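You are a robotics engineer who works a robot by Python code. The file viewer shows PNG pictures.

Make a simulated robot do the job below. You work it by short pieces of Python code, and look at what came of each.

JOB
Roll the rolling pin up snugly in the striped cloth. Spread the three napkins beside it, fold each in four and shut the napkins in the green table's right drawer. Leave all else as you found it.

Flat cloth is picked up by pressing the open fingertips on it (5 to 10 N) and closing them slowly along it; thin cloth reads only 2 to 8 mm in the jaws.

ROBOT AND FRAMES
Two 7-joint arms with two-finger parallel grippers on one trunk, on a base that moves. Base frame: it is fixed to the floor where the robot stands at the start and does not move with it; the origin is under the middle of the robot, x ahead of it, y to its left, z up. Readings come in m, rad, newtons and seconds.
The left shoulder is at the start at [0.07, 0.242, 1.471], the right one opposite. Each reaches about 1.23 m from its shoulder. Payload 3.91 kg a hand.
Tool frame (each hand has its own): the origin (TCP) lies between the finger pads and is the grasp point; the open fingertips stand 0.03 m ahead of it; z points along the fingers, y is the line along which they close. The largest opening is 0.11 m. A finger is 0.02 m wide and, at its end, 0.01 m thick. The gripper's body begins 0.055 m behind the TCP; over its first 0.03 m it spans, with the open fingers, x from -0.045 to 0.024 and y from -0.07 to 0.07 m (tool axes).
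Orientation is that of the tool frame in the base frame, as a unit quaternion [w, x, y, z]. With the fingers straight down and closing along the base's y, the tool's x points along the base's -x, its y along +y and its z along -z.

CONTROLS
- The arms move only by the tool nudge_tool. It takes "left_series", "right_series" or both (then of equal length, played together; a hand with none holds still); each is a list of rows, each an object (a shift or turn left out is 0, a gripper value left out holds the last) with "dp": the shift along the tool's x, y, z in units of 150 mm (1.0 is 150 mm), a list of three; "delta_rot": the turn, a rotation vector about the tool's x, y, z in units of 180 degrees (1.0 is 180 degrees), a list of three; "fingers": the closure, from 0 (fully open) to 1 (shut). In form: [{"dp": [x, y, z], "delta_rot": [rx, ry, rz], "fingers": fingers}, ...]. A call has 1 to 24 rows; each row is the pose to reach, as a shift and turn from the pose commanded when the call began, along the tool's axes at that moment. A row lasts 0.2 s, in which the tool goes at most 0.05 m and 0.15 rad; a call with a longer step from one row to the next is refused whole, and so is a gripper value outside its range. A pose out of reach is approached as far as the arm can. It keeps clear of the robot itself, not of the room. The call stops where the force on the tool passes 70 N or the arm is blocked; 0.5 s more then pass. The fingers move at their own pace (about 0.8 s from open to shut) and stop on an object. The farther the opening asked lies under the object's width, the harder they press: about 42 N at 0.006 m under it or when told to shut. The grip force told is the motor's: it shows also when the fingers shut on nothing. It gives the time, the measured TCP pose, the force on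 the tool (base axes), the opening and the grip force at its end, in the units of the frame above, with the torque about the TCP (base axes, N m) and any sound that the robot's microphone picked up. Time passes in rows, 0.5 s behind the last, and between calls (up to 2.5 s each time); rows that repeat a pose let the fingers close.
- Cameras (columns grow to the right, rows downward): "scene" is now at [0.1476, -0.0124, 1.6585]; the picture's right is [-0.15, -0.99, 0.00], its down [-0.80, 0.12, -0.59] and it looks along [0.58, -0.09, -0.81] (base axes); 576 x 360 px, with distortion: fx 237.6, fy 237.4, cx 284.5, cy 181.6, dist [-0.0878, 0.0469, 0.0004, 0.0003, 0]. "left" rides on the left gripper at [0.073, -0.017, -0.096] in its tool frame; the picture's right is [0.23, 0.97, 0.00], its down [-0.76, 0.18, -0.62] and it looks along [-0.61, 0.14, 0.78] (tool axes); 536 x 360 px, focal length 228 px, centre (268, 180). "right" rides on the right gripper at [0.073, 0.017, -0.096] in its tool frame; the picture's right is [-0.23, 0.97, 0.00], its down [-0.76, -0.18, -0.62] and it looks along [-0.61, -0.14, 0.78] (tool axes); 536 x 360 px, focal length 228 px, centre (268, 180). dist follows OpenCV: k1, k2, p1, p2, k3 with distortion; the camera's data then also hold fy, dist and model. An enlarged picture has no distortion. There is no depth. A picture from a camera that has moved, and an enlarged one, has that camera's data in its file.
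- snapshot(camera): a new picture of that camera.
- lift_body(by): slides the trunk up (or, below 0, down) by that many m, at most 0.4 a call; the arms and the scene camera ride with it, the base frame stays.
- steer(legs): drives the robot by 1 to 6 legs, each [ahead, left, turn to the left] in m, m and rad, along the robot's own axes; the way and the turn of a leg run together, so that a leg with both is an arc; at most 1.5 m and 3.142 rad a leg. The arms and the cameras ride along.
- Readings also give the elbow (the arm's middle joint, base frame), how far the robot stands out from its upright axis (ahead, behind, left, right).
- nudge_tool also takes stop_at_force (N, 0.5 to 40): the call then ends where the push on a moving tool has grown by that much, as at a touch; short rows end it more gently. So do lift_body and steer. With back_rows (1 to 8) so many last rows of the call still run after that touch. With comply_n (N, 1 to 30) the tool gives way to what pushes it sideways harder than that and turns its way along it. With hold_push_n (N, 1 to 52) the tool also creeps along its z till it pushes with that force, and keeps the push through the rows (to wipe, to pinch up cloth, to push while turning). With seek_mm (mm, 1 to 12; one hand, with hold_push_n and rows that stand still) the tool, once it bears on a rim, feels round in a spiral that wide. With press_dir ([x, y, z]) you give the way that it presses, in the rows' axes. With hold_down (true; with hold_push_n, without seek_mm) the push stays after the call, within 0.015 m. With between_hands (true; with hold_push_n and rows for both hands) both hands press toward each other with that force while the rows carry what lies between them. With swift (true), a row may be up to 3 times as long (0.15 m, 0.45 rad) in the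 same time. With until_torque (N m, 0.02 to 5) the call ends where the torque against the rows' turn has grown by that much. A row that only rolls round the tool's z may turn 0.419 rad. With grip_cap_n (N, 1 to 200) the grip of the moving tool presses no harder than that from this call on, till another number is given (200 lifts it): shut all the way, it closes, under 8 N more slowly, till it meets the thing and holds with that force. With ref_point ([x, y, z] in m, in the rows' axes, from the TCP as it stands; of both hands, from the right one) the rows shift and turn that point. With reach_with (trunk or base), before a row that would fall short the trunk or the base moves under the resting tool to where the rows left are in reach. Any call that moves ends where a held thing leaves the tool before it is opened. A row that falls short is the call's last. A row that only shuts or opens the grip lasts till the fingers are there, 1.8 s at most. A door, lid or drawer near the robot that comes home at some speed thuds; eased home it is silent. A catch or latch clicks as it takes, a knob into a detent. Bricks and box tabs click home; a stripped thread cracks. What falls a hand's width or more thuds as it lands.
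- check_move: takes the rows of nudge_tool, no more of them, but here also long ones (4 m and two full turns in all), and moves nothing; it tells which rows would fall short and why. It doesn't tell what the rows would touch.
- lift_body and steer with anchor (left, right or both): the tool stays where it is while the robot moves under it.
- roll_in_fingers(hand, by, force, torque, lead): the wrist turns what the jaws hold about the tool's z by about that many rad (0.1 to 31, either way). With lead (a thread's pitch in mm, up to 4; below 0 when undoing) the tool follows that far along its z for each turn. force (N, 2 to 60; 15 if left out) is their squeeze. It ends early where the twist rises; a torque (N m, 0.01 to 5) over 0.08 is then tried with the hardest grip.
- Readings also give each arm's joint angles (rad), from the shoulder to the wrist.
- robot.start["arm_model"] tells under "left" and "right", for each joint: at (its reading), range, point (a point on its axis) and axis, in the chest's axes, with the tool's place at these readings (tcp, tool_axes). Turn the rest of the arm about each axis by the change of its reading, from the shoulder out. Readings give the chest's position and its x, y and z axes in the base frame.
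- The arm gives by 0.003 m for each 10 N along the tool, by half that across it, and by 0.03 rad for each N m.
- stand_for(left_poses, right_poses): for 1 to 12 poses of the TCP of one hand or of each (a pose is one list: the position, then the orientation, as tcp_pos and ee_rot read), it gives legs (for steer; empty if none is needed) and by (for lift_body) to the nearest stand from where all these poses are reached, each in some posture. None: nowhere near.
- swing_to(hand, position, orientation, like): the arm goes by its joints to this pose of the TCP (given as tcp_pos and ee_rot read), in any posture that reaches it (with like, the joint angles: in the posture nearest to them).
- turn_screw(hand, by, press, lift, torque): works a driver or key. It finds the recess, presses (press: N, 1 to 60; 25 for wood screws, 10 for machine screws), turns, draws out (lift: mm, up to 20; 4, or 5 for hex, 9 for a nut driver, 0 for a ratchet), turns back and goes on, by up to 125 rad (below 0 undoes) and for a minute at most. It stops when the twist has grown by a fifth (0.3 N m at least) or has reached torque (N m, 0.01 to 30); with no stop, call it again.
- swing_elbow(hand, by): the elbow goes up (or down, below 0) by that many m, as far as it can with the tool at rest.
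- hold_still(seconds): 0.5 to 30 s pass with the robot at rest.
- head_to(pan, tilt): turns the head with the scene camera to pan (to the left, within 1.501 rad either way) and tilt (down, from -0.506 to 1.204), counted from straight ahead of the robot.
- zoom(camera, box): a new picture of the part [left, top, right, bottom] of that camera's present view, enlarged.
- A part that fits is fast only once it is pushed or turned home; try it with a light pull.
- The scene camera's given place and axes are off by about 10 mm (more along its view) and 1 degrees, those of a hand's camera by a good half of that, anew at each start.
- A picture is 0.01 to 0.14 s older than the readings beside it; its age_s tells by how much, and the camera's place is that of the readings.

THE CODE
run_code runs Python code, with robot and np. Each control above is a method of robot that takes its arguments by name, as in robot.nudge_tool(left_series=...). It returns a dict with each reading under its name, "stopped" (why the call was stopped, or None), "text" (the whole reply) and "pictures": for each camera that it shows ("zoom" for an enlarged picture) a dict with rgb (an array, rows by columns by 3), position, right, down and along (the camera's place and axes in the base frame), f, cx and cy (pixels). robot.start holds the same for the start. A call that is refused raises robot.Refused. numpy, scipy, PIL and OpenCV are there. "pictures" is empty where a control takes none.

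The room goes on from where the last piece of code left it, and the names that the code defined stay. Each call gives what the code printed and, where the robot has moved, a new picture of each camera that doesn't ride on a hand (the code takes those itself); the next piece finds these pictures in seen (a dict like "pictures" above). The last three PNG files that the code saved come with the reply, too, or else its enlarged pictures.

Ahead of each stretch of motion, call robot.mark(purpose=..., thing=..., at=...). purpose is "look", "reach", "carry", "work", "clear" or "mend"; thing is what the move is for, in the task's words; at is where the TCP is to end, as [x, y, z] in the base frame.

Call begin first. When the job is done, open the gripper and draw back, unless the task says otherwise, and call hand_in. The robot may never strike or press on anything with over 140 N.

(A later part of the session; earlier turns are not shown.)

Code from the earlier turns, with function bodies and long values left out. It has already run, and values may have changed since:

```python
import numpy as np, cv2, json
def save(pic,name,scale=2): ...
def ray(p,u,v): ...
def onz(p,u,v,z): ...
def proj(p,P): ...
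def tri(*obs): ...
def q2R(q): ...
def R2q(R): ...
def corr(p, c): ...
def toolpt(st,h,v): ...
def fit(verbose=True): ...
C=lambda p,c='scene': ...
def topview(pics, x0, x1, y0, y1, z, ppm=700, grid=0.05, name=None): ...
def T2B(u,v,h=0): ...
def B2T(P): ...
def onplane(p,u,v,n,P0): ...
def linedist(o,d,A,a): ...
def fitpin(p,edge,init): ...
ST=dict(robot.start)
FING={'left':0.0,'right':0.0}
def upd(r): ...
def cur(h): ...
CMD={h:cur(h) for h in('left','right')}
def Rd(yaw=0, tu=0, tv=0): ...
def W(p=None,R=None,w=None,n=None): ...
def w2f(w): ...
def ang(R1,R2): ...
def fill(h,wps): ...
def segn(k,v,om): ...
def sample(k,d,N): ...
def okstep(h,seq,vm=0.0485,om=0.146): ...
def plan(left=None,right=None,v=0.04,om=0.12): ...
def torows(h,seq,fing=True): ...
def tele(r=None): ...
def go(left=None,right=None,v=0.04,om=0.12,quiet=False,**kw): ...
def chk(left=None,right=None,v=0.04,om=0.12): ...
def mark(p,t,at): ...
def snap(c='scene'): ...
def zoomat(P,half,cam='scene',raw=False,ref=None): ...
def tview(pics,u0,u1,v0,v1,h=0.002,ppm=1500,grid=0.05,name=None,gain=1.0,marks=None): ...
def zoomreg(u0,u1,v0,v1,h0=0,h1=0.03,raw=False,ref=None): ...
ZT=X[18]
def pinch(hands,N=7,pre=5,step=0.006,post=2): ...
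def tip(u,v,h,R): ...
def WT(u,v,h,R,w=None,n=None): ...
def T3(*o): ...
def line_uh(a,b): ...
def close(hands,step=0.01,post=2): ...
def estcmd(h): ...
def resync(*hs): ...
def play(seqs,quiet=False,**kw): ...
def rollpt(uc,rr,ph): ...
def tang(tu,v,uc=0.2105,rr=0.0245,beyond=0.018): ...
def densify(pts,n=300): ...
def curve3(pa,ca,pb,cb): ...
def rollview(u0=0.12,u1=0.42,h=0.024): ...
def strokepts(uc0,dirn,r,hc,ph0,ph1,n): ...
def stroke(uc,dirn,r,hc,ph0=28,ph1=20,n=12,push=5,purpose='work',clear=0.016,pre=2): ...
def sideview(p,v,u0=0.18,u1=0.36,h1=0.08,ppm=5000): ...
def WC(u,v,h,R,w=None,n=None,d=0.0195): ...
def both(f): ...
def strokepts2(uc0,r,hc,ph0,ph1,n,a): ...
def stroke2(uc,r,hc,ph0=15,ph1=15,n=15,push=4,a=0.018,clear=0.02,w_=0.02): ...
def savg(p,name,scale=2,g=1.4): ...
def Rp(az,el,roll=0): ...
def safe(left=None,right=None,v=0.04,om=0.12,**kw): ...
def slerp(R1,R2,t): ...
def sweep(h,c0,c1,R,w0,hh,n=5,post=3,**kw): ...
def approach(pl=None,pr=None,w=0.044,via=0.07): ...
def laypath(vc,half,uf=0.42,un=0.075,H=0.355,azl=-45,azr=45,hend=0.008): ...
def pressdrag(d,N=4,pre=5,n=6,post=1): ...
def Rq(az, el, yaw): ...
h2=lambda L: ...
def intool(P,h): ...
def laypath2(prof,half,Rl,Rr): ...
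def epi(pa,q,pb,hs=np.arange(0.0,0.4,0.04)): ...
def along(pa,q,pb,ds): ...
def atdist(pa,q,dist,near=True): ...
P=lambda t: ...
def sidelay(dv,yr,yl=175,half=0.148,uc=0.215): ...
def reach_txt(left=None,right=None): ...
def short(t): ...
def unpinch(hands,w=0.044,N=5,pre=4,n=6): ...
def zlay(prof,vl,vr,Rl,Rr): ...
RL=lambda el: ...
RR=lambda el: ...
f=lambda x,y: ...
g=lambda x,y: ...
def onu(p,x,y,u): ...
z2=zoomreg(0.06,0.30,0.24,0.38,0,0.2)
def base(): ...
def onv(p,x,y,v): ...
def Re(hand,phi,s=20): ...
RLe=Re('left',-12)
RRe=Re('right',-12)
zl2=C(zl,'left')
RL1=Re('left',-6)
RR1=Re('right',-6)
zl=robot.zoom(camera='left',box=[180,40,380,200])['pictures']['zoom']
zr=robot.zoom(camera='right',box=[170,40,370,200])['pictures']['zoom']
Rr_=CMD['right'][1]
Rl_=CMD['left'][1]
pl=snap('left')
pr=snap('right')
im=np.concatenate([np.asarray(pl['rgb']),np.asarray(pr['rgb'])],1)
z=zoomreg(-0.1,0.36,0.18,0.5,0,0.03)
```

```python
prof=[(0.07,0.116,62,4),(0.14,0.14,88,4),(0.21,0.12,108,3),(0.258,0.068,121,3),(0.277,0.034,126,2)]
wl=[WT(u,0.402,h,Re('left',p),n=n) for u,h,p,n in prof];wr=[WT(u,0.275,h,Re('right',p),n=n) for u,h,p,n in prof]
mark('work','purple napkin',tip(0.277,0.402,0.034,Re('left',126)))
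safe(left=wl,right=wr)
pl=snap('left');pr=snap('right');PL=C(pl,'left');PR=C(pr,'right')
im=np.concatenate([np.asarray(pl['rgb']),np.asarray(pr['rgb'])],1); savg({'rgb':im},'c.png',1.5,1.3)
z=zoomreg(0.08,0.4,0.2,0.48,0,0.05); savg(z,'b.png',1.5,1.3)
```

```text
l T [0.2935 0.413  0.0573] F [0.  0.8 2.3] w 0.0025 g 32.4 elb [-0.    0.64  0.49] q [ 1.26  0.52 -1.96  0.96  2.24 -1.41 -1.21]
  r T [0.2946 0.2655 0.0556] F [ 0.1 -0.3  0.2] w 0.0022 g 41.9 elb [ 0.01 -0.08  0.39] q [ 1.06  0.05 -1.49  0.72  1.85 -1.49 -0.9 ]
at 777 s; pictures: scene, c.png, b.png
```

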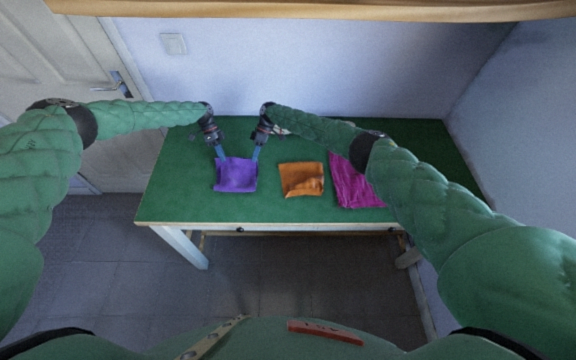

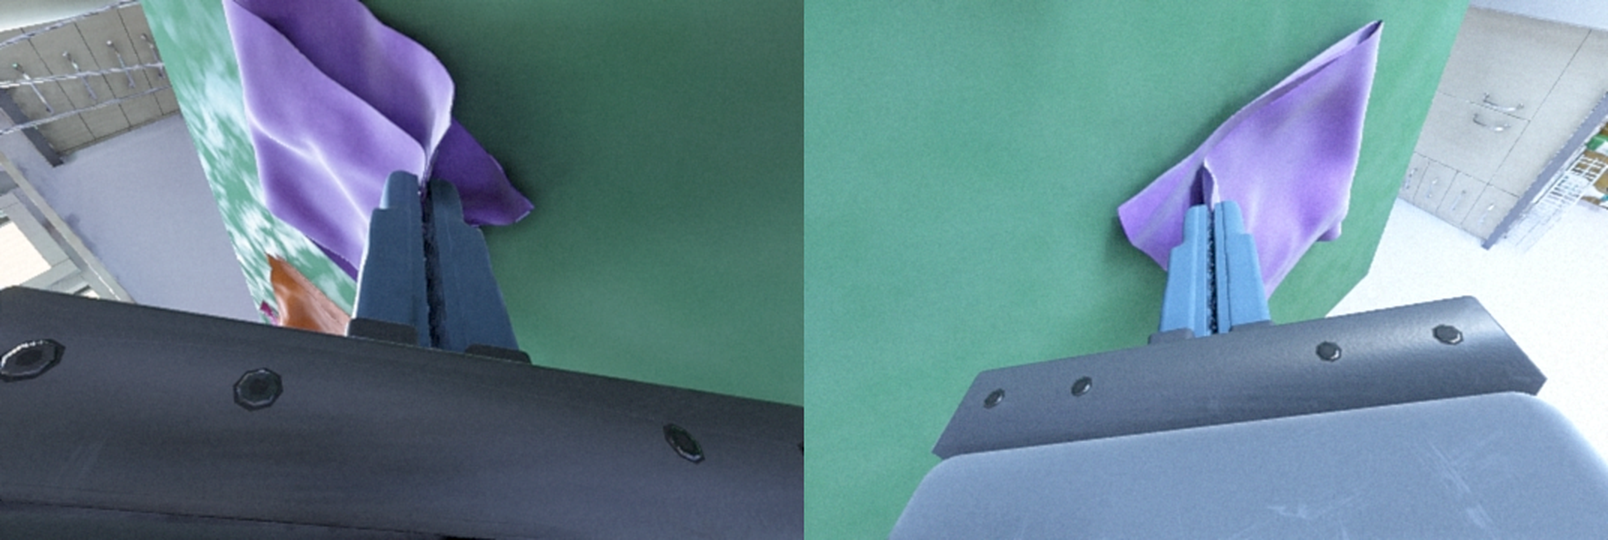

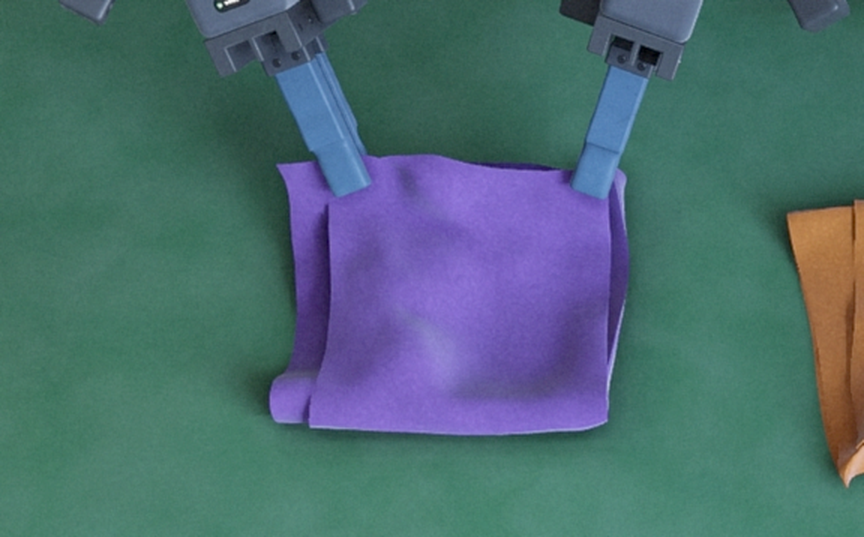

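```python
RLz=Re('left',128);RRz=Re('right',128)
mark('work','purple napkin',tip(0.294,0.402,0.02,RLz))
safe(left=[WT(0.294,0.402,0.021,RLz,n=3),WT(0.296,0.402,0.022,RLz,w=0.016,n=3),WT(0.325,0.412,0.045,RLz,w=0.022,n=3),WT(0.345,0.41,0.10,Re('left',112),w=0.044,n=3)],
     right=[WT(0.296,0.275,0.021,RRz,n=3),WT(0.298,0.275,0.022,RRz,w=0.016,n=3),WT(0.327,0.265,0.045,RRz,w=0.022,n=3),WT(0.345,0.22,0.11,Re('right',112),w=0.044,n=3)])
z=zoomreg(0.08,0.4,0.2,0.48,0,0.05); savg(z,'b.png',1.5,1.3)
z2=zoomreg(0.03,0.45,-0.46,-0.03,0,0.02)
tview([z2],0.02,0.46,-0.47,-0.02,h=0.003,ppm=1900,name='a.png',gain=1.4)
```

```text
Traceback (most recent call last):
  File "code251", line 3, in <module>
    safe(left=[WT(0.294,0.402,0.021,RLz,n=3),WT(0.296,0.402,0.022,RLz,w=0.016,n=3),WT(0.325,0.412,0.045,RLz,w=0.022,n=3),WT(0.345,0.41,0.10,Re('left',112),w=0.044,n=3)],
    ~~~~^^^^^^^^^^^^^^^^^^^^^^^^^^^^^^^^^^^^^^^^^^^^^^^^^^^^^^^^^^^^^^^^^^^^^^^^^^^^^^^^^^^^^^^^^^^^^^^^^^^^^^^^^^^^^^^^^^^^^^^^^^^^^^^^^^^^^^^^^^^^^^^^^^^^^^^^^^^^^^^^^
  File "code84", line 9, in safe
    if 'every row is in reach' not in t: raise RuntimeError('not moved: '+t)
                                         ^^^^^^^^^^^^^^^^^^^^^^^^^^^^^^^^^^^
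RuntimeError: not moved: right hand would fall short: row 7, 8, 9 (row 7: the arm is stretched; short by 0.007 m and 0.0 rad; another posture of the arm reaches the last pose; with reach_with the robot looks for a place from which the rows are in reach)
at 777 s; pictures: scene
```

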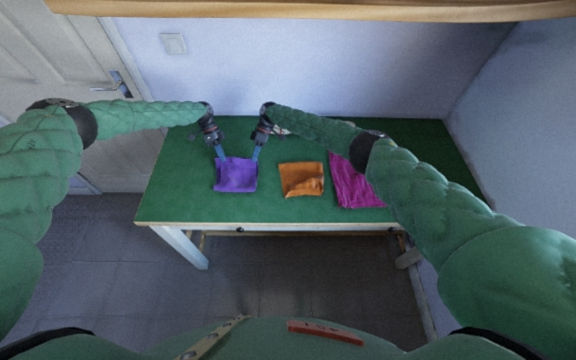

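```python
RLz=Re('left',124);RRz=Re('right',122,22)
mark('work','purple napkin',tip(0.294,0.402,0.02,RLz))
safe(left=[WT(0.294,0.402,0.021,RLz,n=3),WT(0.296,0.402,0.022,RLz,w=0.016,n=3),WT(0.322,0.412,0.043,Re('left',120),w=0.022,n=3),WT(0.335,0.41,0.10,Re('left',104),w=0.044,n=3)],
     right=[WT(0.296,0.275,0.021,RRz,n=3),WT(0.298,0.275,0.022,RRz,w=0.016,n=3),WT(0.322,0.26,0.043,Re('right',116,24),w=0.022,n=3),WT(0.338,0.20,0.11,Re('right',102,22),w=0.044,n=3)])
z=zoomreg(0.08,0.4,0.2,0.48,0,0.05); savg(z,'b.png',1.5,1.3)
z2=zoomreg(0.03,0.45,-0.46,-0.03,0,0.02)
tview([z2],0.02,0.46,-0.47,-0.02,h=0.003,ppm=1900,name='a.png',gain=1.4)
```

```text
l T [0.341  0.4207 0.1286] F [-0.1  1.1  2.1] w 0.0439 g 0.0 elb [-0.01  0.69  0.56] q [ 1.39  0.64 -1.96  1.19  2.09 -1.1  -1.18]
  r T [0.3423 0.188  0.1387] F [-0.1 -0.1  0.2] w 0.0439 g 0.0 elb [ 0.02 -0.22  0.45] q [ 1.17  0.32 -1.52  1.14  1.68 -1.2  -0.82]
at 781 s; pictures: scene, b.png, a.png
```

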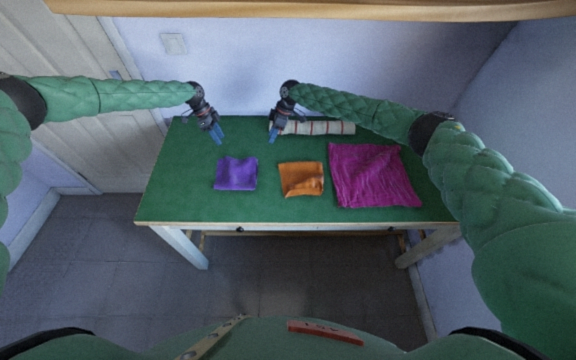

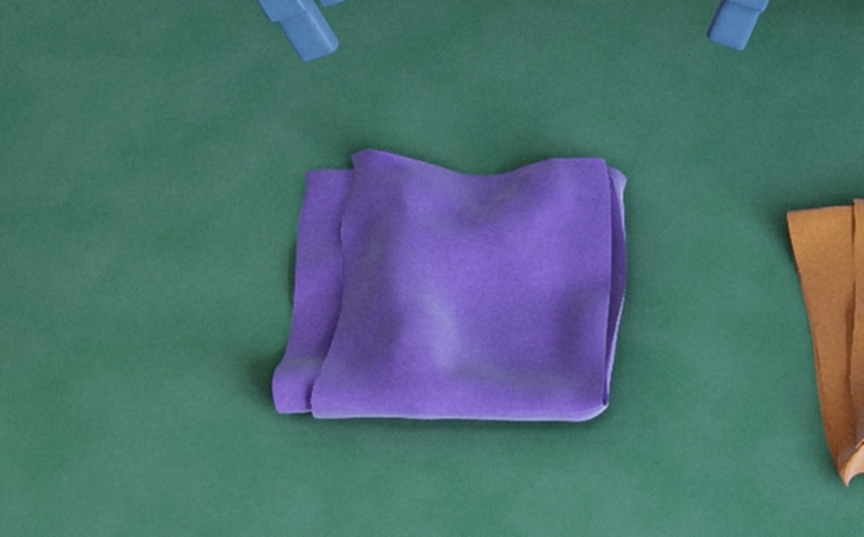

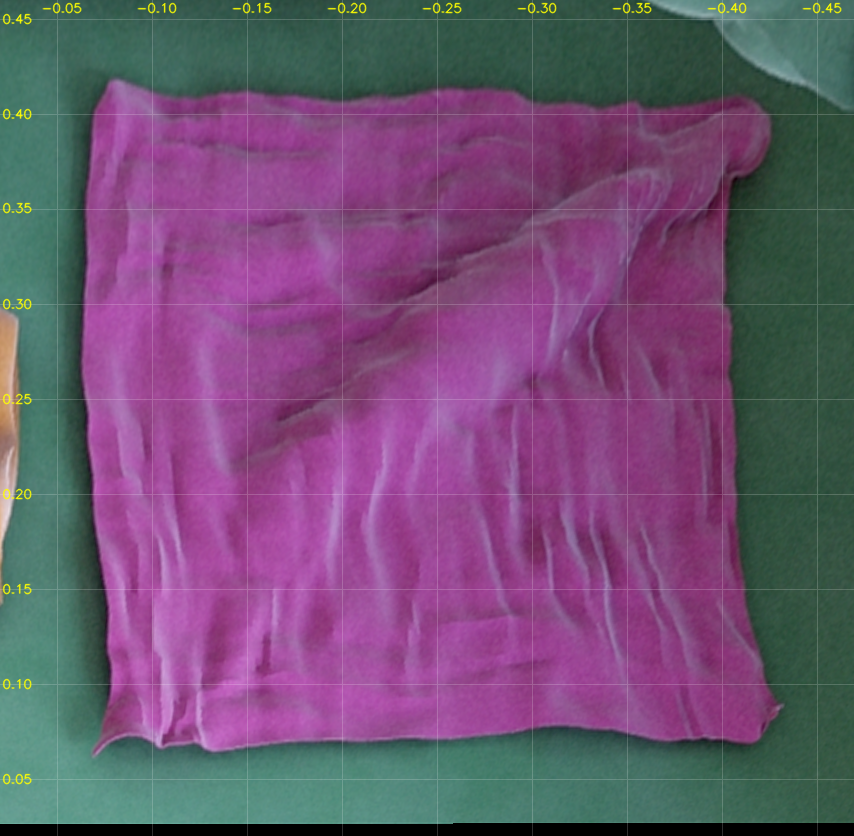

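```python
RL0=Rd(-45);RR0=Rd(45)
wl=[WT(0.22,0.17,0.14,Rq(-70,76,-68)),WT(0.11,-0.04,0.10,Rq(-50,84,-48)),WT(0.085,-0.093,0.045,RL0,w=0.044)]
wr=[WT(0.36,0.06,0.125,Rq(80,78,70)),WT(0.385,-0.06,0.09,Rq(50,86,48)),WT(0.392,-0.090,0.045,RR0,w=0.044)]
mark('reach','magenta napkin',tip(0.392,-0.09,0.045,RR0))
safe(left=wl,right=wr)
pl=snap('left');pr=snap('right');PL=C(pl,'left');PR=C(pr,'right')
im=np.concatenate([np.asarray(pl['rgb']),np.asarray(pr['rgb'])],1); savg({'rgb':im},'c.png',1.5,1.3)
tview([PR],0.33,0.47,-0.16,-0.02,h=0.005,ppm=4000,grid=0.02,name='a.png',gain=1.3,marks=[(0.392,-0.09)])
tview([PL],0.02,0.16,-0.16,-0.02,h=0.005,ppm=4000,grid=0.02,name='b.png',gain=1.3,marks=[(0.085,-0.093)])
```

```text
l T [ 0.0847 -0.0921  0.076 ] F [-0.   1.1  1.7] w 0.0439 g 0.2 elb [0.07 0.33 0.55] q [ 1.42 -0.07 -2.14  1.48  1.43 -1.    0.86]
  r T [ 0.3931 -0.0885  0.0737] F [-0.1  0.   0. ] w 0.0439 g 0.1 elb [-0.01 -0.32  0.47] q [ 1.21  0.52 -1.68  1.1   1.4  -1.17 -0.16]
at 785 s; pictures: scene, c.png, a.png, b.png
```

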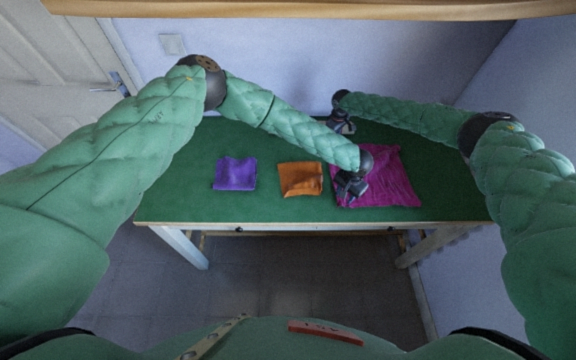

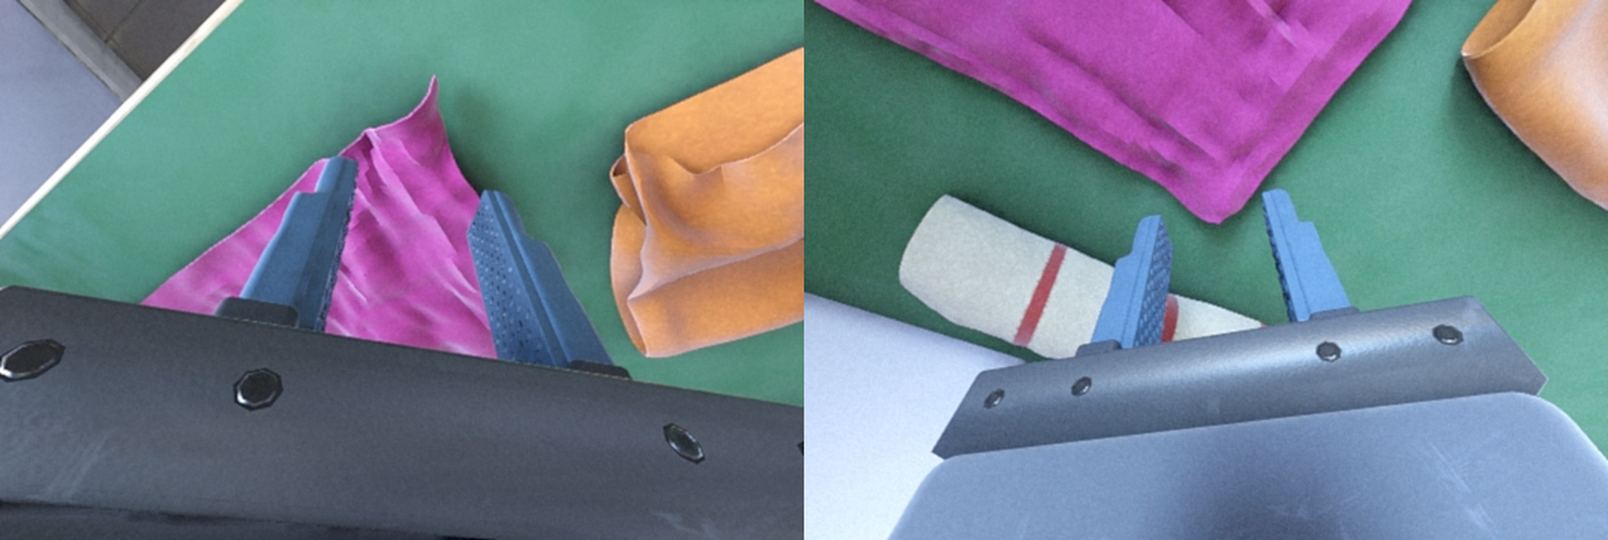

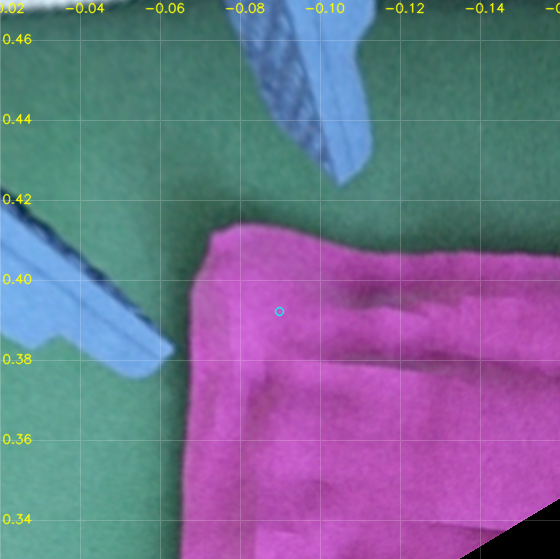

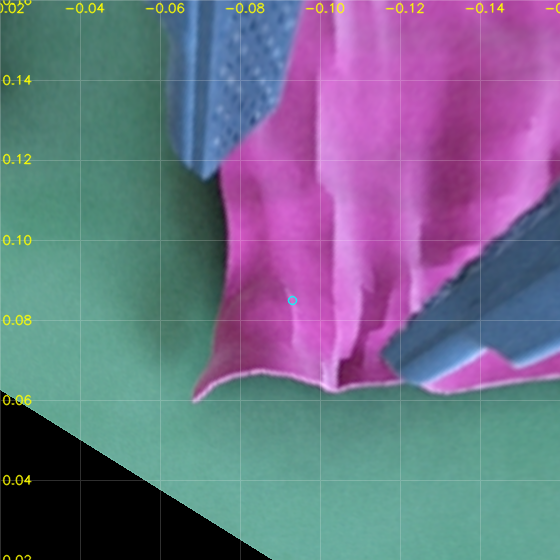

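```python
mark('reach','magenta napkin',tip(0.389,-0.087,0.004,RR0))
go(left=[WT(0.082,-0.096,0.016,RL0,n=2),WT(0.082,-0.096,0.005,RL0,n=2)],right=[WT(0.389,-0.087,0.016,RR0,n=2),WT(0.389,-0.087,0.005,RR0,n=2)],quiet=True)
mark('work','magenta napkin',tip(0.389,-0.087,0.002,RR0))
pinch(['left','right'],N=6.5)
pl=snap('left');pr=snap('right');PL=C(pl,'left');PR=C(pr,'right')
im=np.concatenate([np.asarray(pl['rgb']),np.asarray(pr['rgb'])],1); savg({'rgb':im},'c.png',1.5,1.3)
un=-0.015
RLn=Rq(-40,56,-48);RRf=Rq(50,46,45)
wl=[WT(0.04,-0.12,0.17,Rq(-42,72,-46)),WT(un,-0.075,0.36,RLn),WT(un,-0.14,0.30,RLn),WT(un,-0.285,0.158,Rq(-40,60,-48)),WT(un,-0.18,0.11,Rq(-42,70,-48)),WT(un,-0.125,0.015,Rq(-48,85,-48))]
wr=[WT(0.34,-0.115,0.17,Rq(48,65,45)),WT(un+0.3,-0.075,0.36,RRf),WT(un+0.3,-0.14,0.30,RRf),WT(un+0.3,-0.285,0.158,Rq(48,58,45)),WT(un+0.3,-0.18,0.11,Rq(46,70,45)),WT(un+0.3,-0.125,0.015,Rq(45,82,45))]
chk(wl,wr)
```

```text
l T [ 0.0835 -0.0948  0.0317] F [4.1 1.6 8.8] w 0.0018 g 41.8 elb [0.06 0.32 0.52] q [ 1.36 -0.09 -2.17  1.41  1.4  -0.97  0.85]
  r T [ 0.3879 -0.087   0.0318] F [-4.1  0.7  6. ] w 0.0018 g 42.5 elb [-0.02 -0.31  0.45] q [ 1.16  0.49 -1.66  1.03  1.39 -1.14 -0.19]
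28 rows; every row is in reach
at 792 s; pictures: scene, c.png
```

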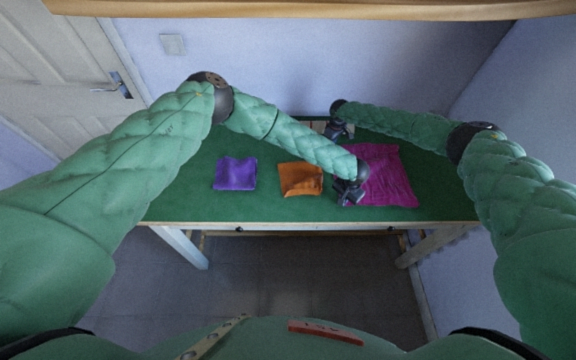

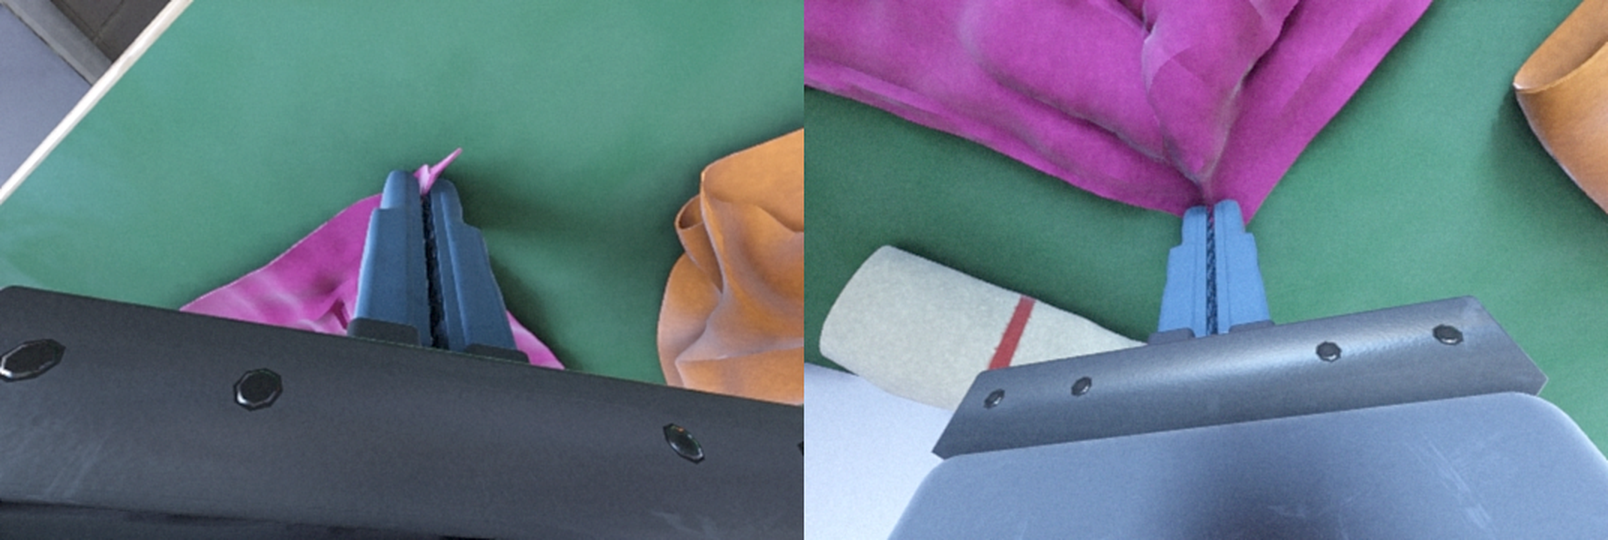

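```python
wl=[WT(0.083,-0.098,0.03,RL0,n=2),WT(0.04,-0.12,0.18,Rq(-42,72,-46),n=5),WT(0.002,-0.10,0.315,RLn,n=4),WT(-0.004,-0.082,0.36,RLn,n=3)]
wr=[WT(0.383,-0.09,0.03,RR0,n=2),WT(0.339,-0.118,0.18,Rq(48,64,45),n=5),WT(0.30,-0.10,0.315,RRf,n=4),WT(0.294,-0.082,0.36,RRf,n=3)]
mark('work','magenta napkin',tip(0.294,-0.082,0.36,RRf))
safe(left=wl,right=wr)
pl=snap('left');pr=snap('right');PL=C(pl,'left');PR=C(pr,'right')
im=np.concatenate([np.asarray(pl['rgb']),np.asarray(pr['rgb'])],1); savg({'rgb':im},'c.png',1.5,1.3)
z=zoomreg(-0.07,0.36,-0.2,0.0,0,0.38); savg(z,'b.png',1.5,1.3)
```

```text
l T [-0.0154 -0.0712  0.3867] F [1.2 0.8 1.5] w 0.0018 g 42.0 elb [0.07 0.43 0.75] q [ 1.78  0.12 -1.95  2.19  0.88 -1.12  1.5 ]
  r T [ 0.2776 -0.0972  0.38  ] F [-1.5 -0.1  0.1] w 0.0018 g 42.0 elb [-0.18 -0.54  0.56] q [ 1.23  1.05 -1.39  1.9   1.39 -0.75  0.04]
at 797 s; pictures: scene, c.png, b.png
```

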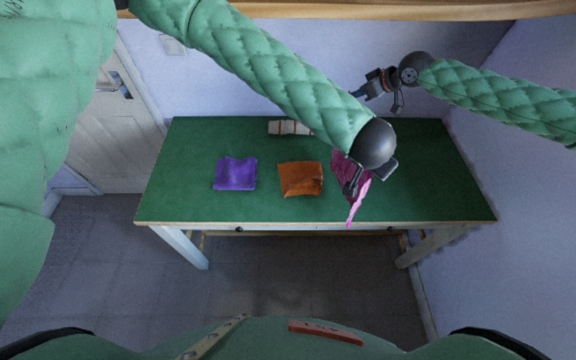

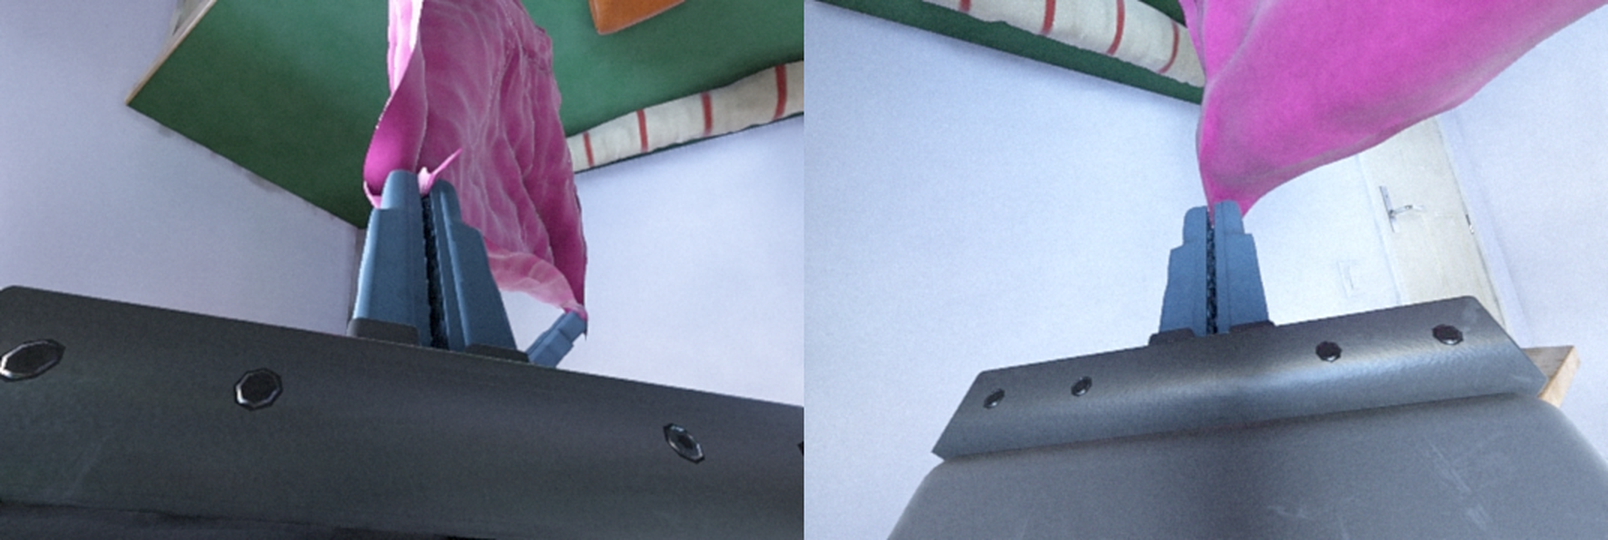

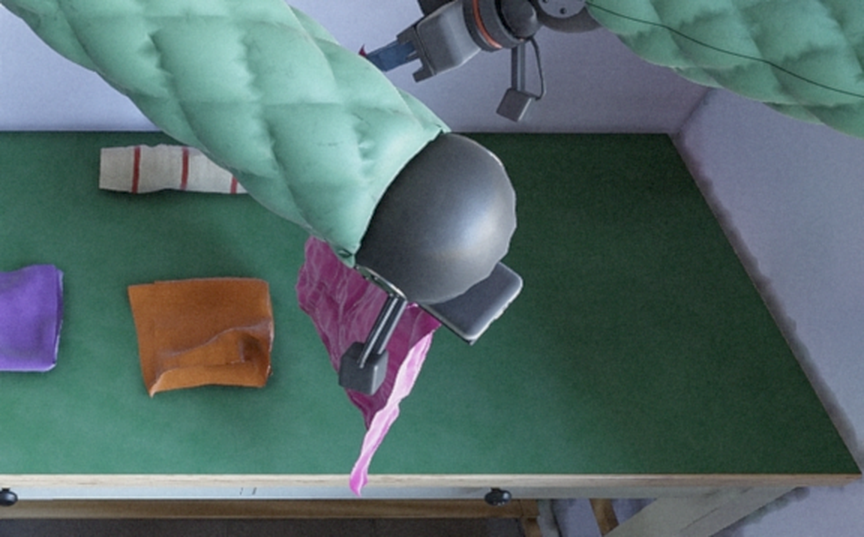

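```python
for h in (0.01,0.03,0.05): print(np.round(B2T(onz(z,*f(357,494),ZT+h)),3),np.round(B2T(onz(z,*f(298,292),ZT+h)),3))
prof=[(-0.108,0.337,2),(-0.15,0.30,2),(-0.21,0.245,3),(-0.295,0.162,4)]
Ls=[RLn,Rq(-40,57,-48),Rq(-40,58,-48),Rq(-40,60,-48)];Rs=[RRf,Rq(48,49,45),Rq(45,53,45),Rq(42,58,45)]
wl=[WT(-0.006,v,h,R,n=n) for (v,h,n),R in zip(prof,Ls)]
wr=[WT(0.291,v,h,R,n=n) for (v,h,n),R in zip(prof,Rs)]
mark('work','magenta napkin',tip(0.291,-0.295,0.162,Rs[-1]))
safe(left=wl,right=wr)
pl=snap('left');pr=snap('right');PL=C(pl,'left');PR=C(pr,'right')
im=np.concatenate([np.asarray(pl['rgb']),np.asarray(pr['rgb'])],1); savg({'rgb':im},'c.png',1.5,1.3)
z=zoomreg(-0.07,0.36,-0.36,-0.05,0,0.16); savg(z,'b.png',1.5,1.3)
tview([z],-0.08,0.38,-0.38,-0.02,h=0.003,ppm=2000,name='a.png',gain=1.4)
```

```text
[-0.027 -0.103  0.01 ] [ 0.27  -0.068  0.01 ]
[-0.035 -0.097  0.03 ] [ 0.255 -0.063  0.03 ]
[-0.044 -0.091  0.05 ] [ 0.239 -0.058  0.05 ]
  l T [-0.0179 -0.2853  0.1875] F [2.9 0.6 1.5] w 0.0018 g 42.3 elb [0.04 0.23 0.54] q [ 1.38 -0.26 -1.98  1.61  0.79 -1.12  1.35]
  r T [ 0.2801 -0.3072  0.1872] F [-3.4  0.2  0.6] w 0.0018 g 41.9 elb [-0.24 -0.56  0.53] q [ 1.09  1.13 -1.48  1.61  1.52 -0.68 -0.39]
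at 800 s; pictures: scene, c.png, b.png, a.png
```

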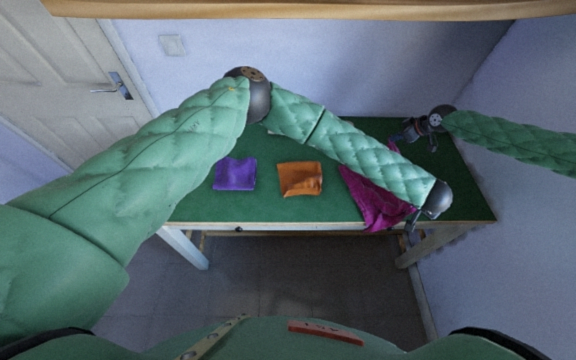

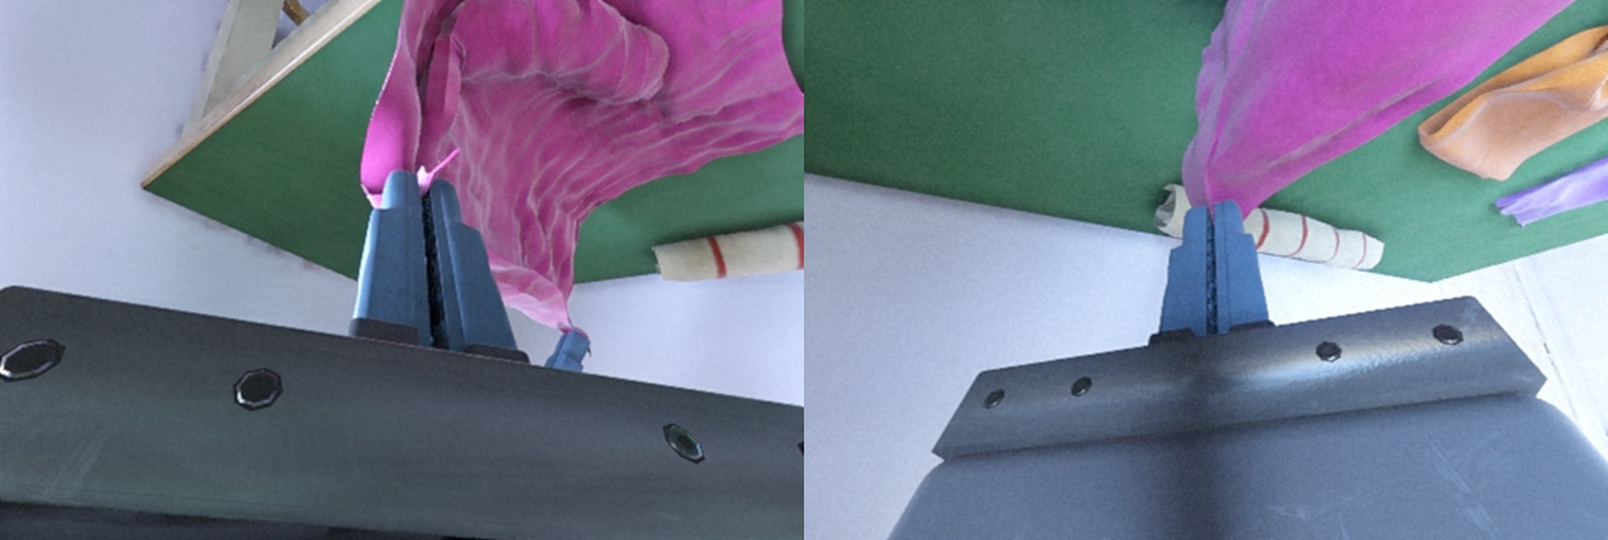

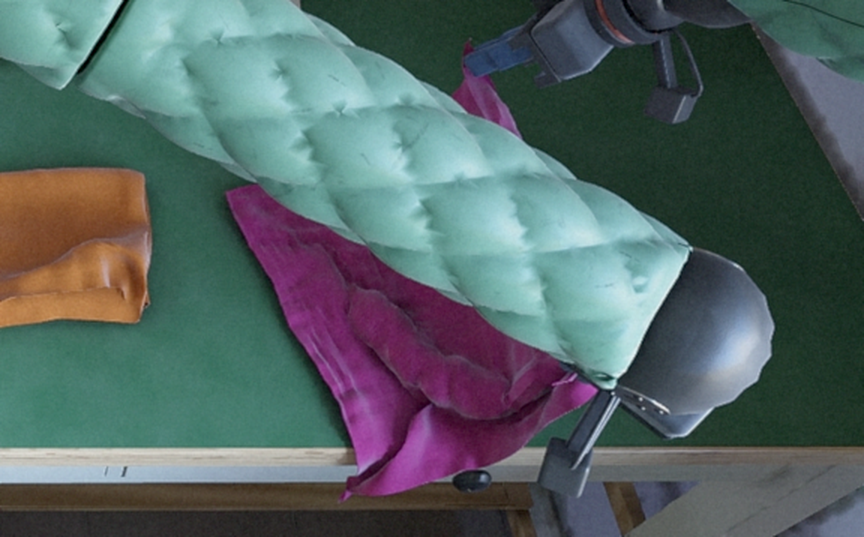

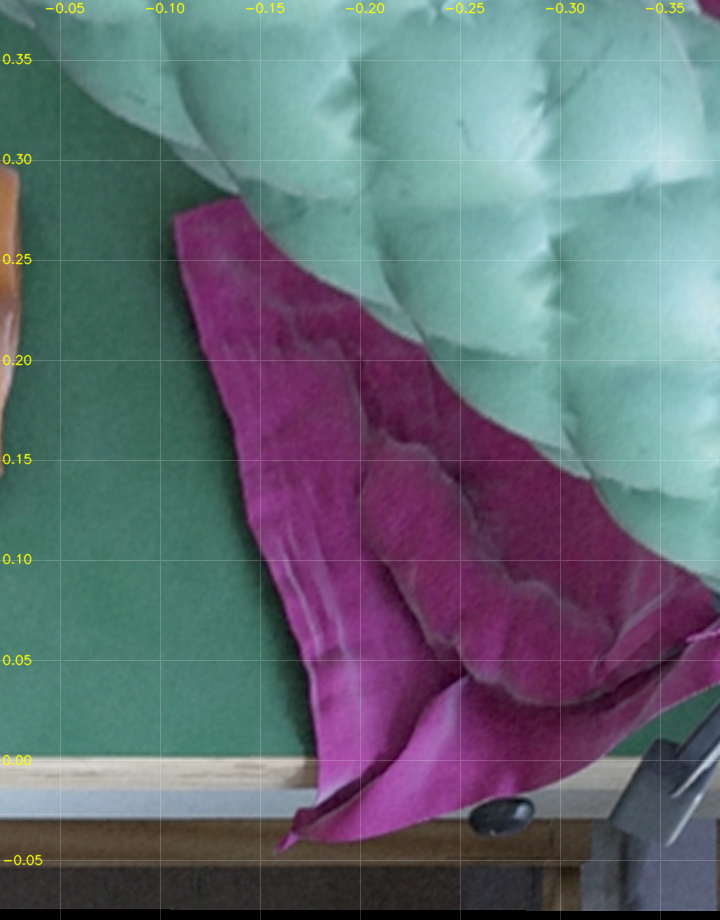

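```python
RLx=Rq(-62,50,-50);RRx=Rq(25,60,45)
wl=[WT(-0.008,-0.41,0.16,RLx,n=5)];wr=[WT(0.287,-0.40,0.16,RRx,n=5)]
chk(wl,wr)
wl2=wl+[WT(-0.010,-0.33,0.165,Rq(-55,56,-50)),WT(-0.012,-0.27,0.147,Rq(-50,62,-50)),WT(-0.014,-0.215,0.10,Rq(-50,70,-50)),WT(-0.016,-0.18,0.014,Rq(-50,82,-50))]
wr2=wr+[WT(0.285,-0.33,0.165,Rq(35,60,45)),WT(0.283,-0.27,0.147,Rq(42,64,45)),WT(0.281,-0.215,0.10,Rq(45,72,45)),WT(0.279,-0.18,0.014,Rq(45,84,45))]
chk(wl2,wr2)
prof=[(-0.0135,-0.01,-12),(0.02,0.065,34),(0.14,0.14,88),(0.258,0.068,121),(0.294,0.02,124)]
chk(wl2+[WT(-0.07,-0.17,0.03,Re('left',20))]+[WT(u,-0.19,h,Re('left',p)) for u,h,p in prof],wr2+[WT(-0.07,-0.33,0.04,Re('right',20))]+[WT(u,-0.315,h,Re('right',p)) for u,h,p in prof])
```

```text
5 rows; every row is in reach
14 rows; every row is in reach
58 rows; left hand would fall short: row 23, 24 (row 23: joint 2 at its end (1 is at the shoulder); short by 0.018 m and 0.052 rad; the last pose is in reach with the trunk moved by -0.2 m; with reach_with the robot looks for a place from which the rows are in reach)
at 800 s; pictures: scene
```

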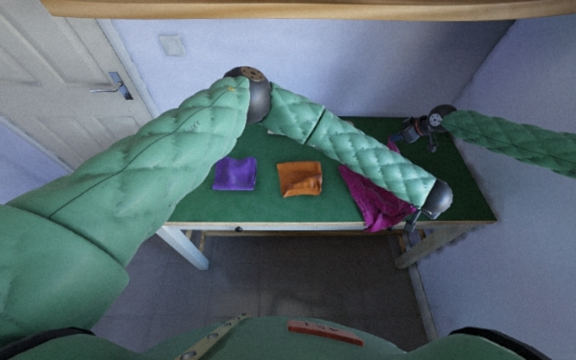

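```python
mark('work','magenta napkin',tip(0.287,-0.40,0.16,RRx))
safe(left=wl,right=wr)
pl=snap('left');pr=snap('right');PL=C(pl,'left');PR=C(pr,'right')
im=np.concatenate([np.asarray(pl['rgb']),np.asarray(pr['rgb'])],1); savg({'rgb':im},'c.png',1.5,1.3)
z=zoomreg(-0.07,0.36,-0.44,-0.08,0,0.10); savg(z,'b.png',1.5,1.3)
tview([z],-0.08,0.38,-0.44,-0.08,h=0.003,ppm=2000,name='a.png',gain=1.4)
```

```text
l T [-0.0181 -0.3929  0.1824] F [1.5 0.6 2.2] w 0.0018 g 42.0 elb [0.   0.2  0.47] q [ 1.22 -0.32 -1.89  1.42  0.65 -0.88  1.25]
  r T [ 0.2731 -0.4057  0.187 ] F [-2.1 -0.1 -0.2] w 0.0018 g 41.5 elb [-0.27 -0.58  0.55] q [ 1.08  1.21 -1.48  1.57  1.41 -0.67 -0.41]
at 802 s; pictures: scene, c.png, b.png, a.png
```

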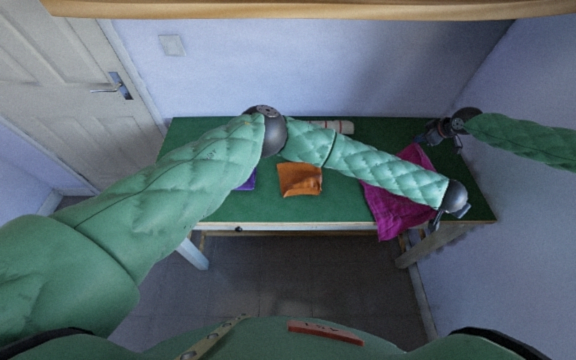

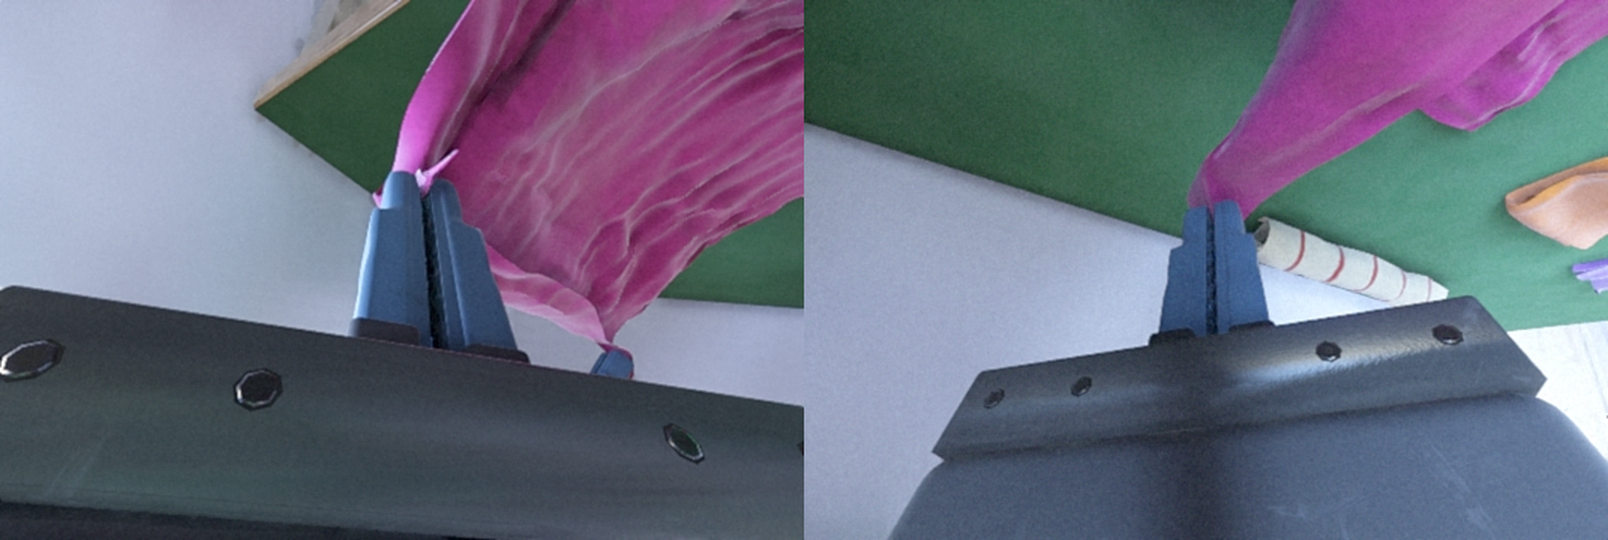

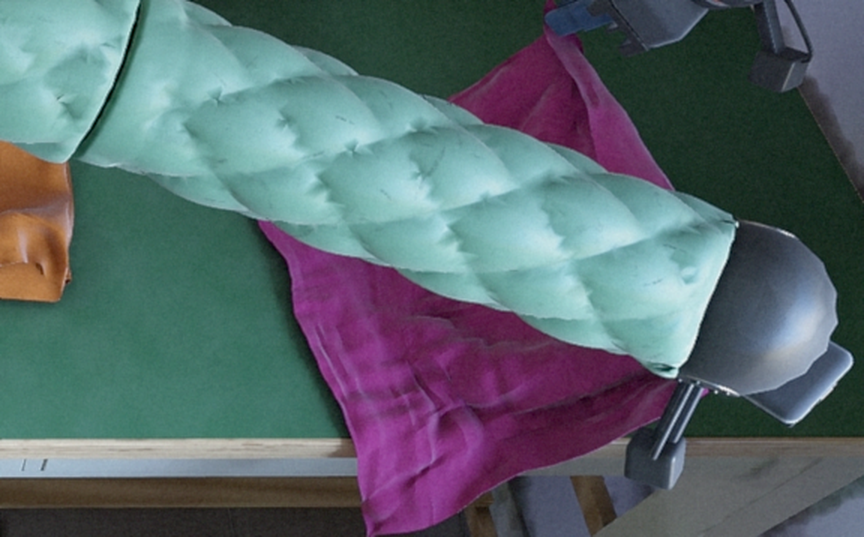

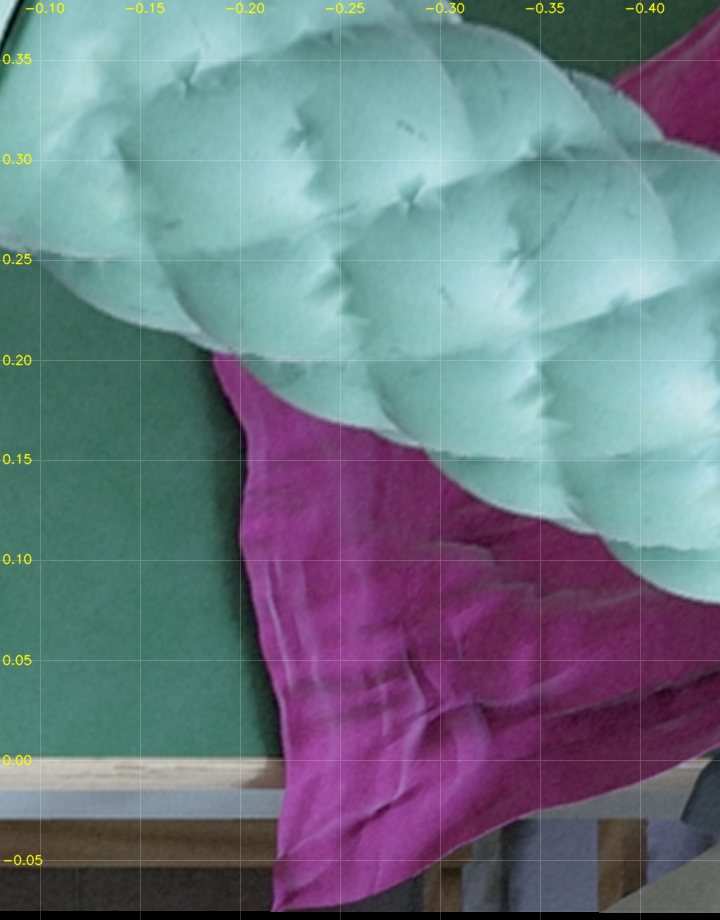

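```python
print('far corner',np.round(B2T(onz(PR,*g(1472,130),ZT+0.003)),3))
print('edge',np.round(B2T(onz(PR,*g(1530,98),ZT+0.003)),3),np.round(B2T(onz(PR,*g(1600,40),ZT+0.003)),3),np.round(B2T(onz(PR,*g(1418,108),ZT+0.003)),3))
s=snap();savg(s,'a.png',2,1.4)
z3=zoomreg(-0.12,0.1,-0.42,-0.15,-0.05,0.05); savg(z3,'b.png',1.5,1.4)
zr=robot.zoom(camera='right',box=[330,0,536,140])['pictures']['zoom'];savg(zr,'c.png',1.5,1.4)
```

```text
far corner [ 0.262 -0.162  0.003]
edge [ 0.222 -0.163  0.003] [ 0.181 -0.182  0.003] [ 0.273 -0.223  0.003]
at 802 s; pictures: a.png, b.png, c.png
```

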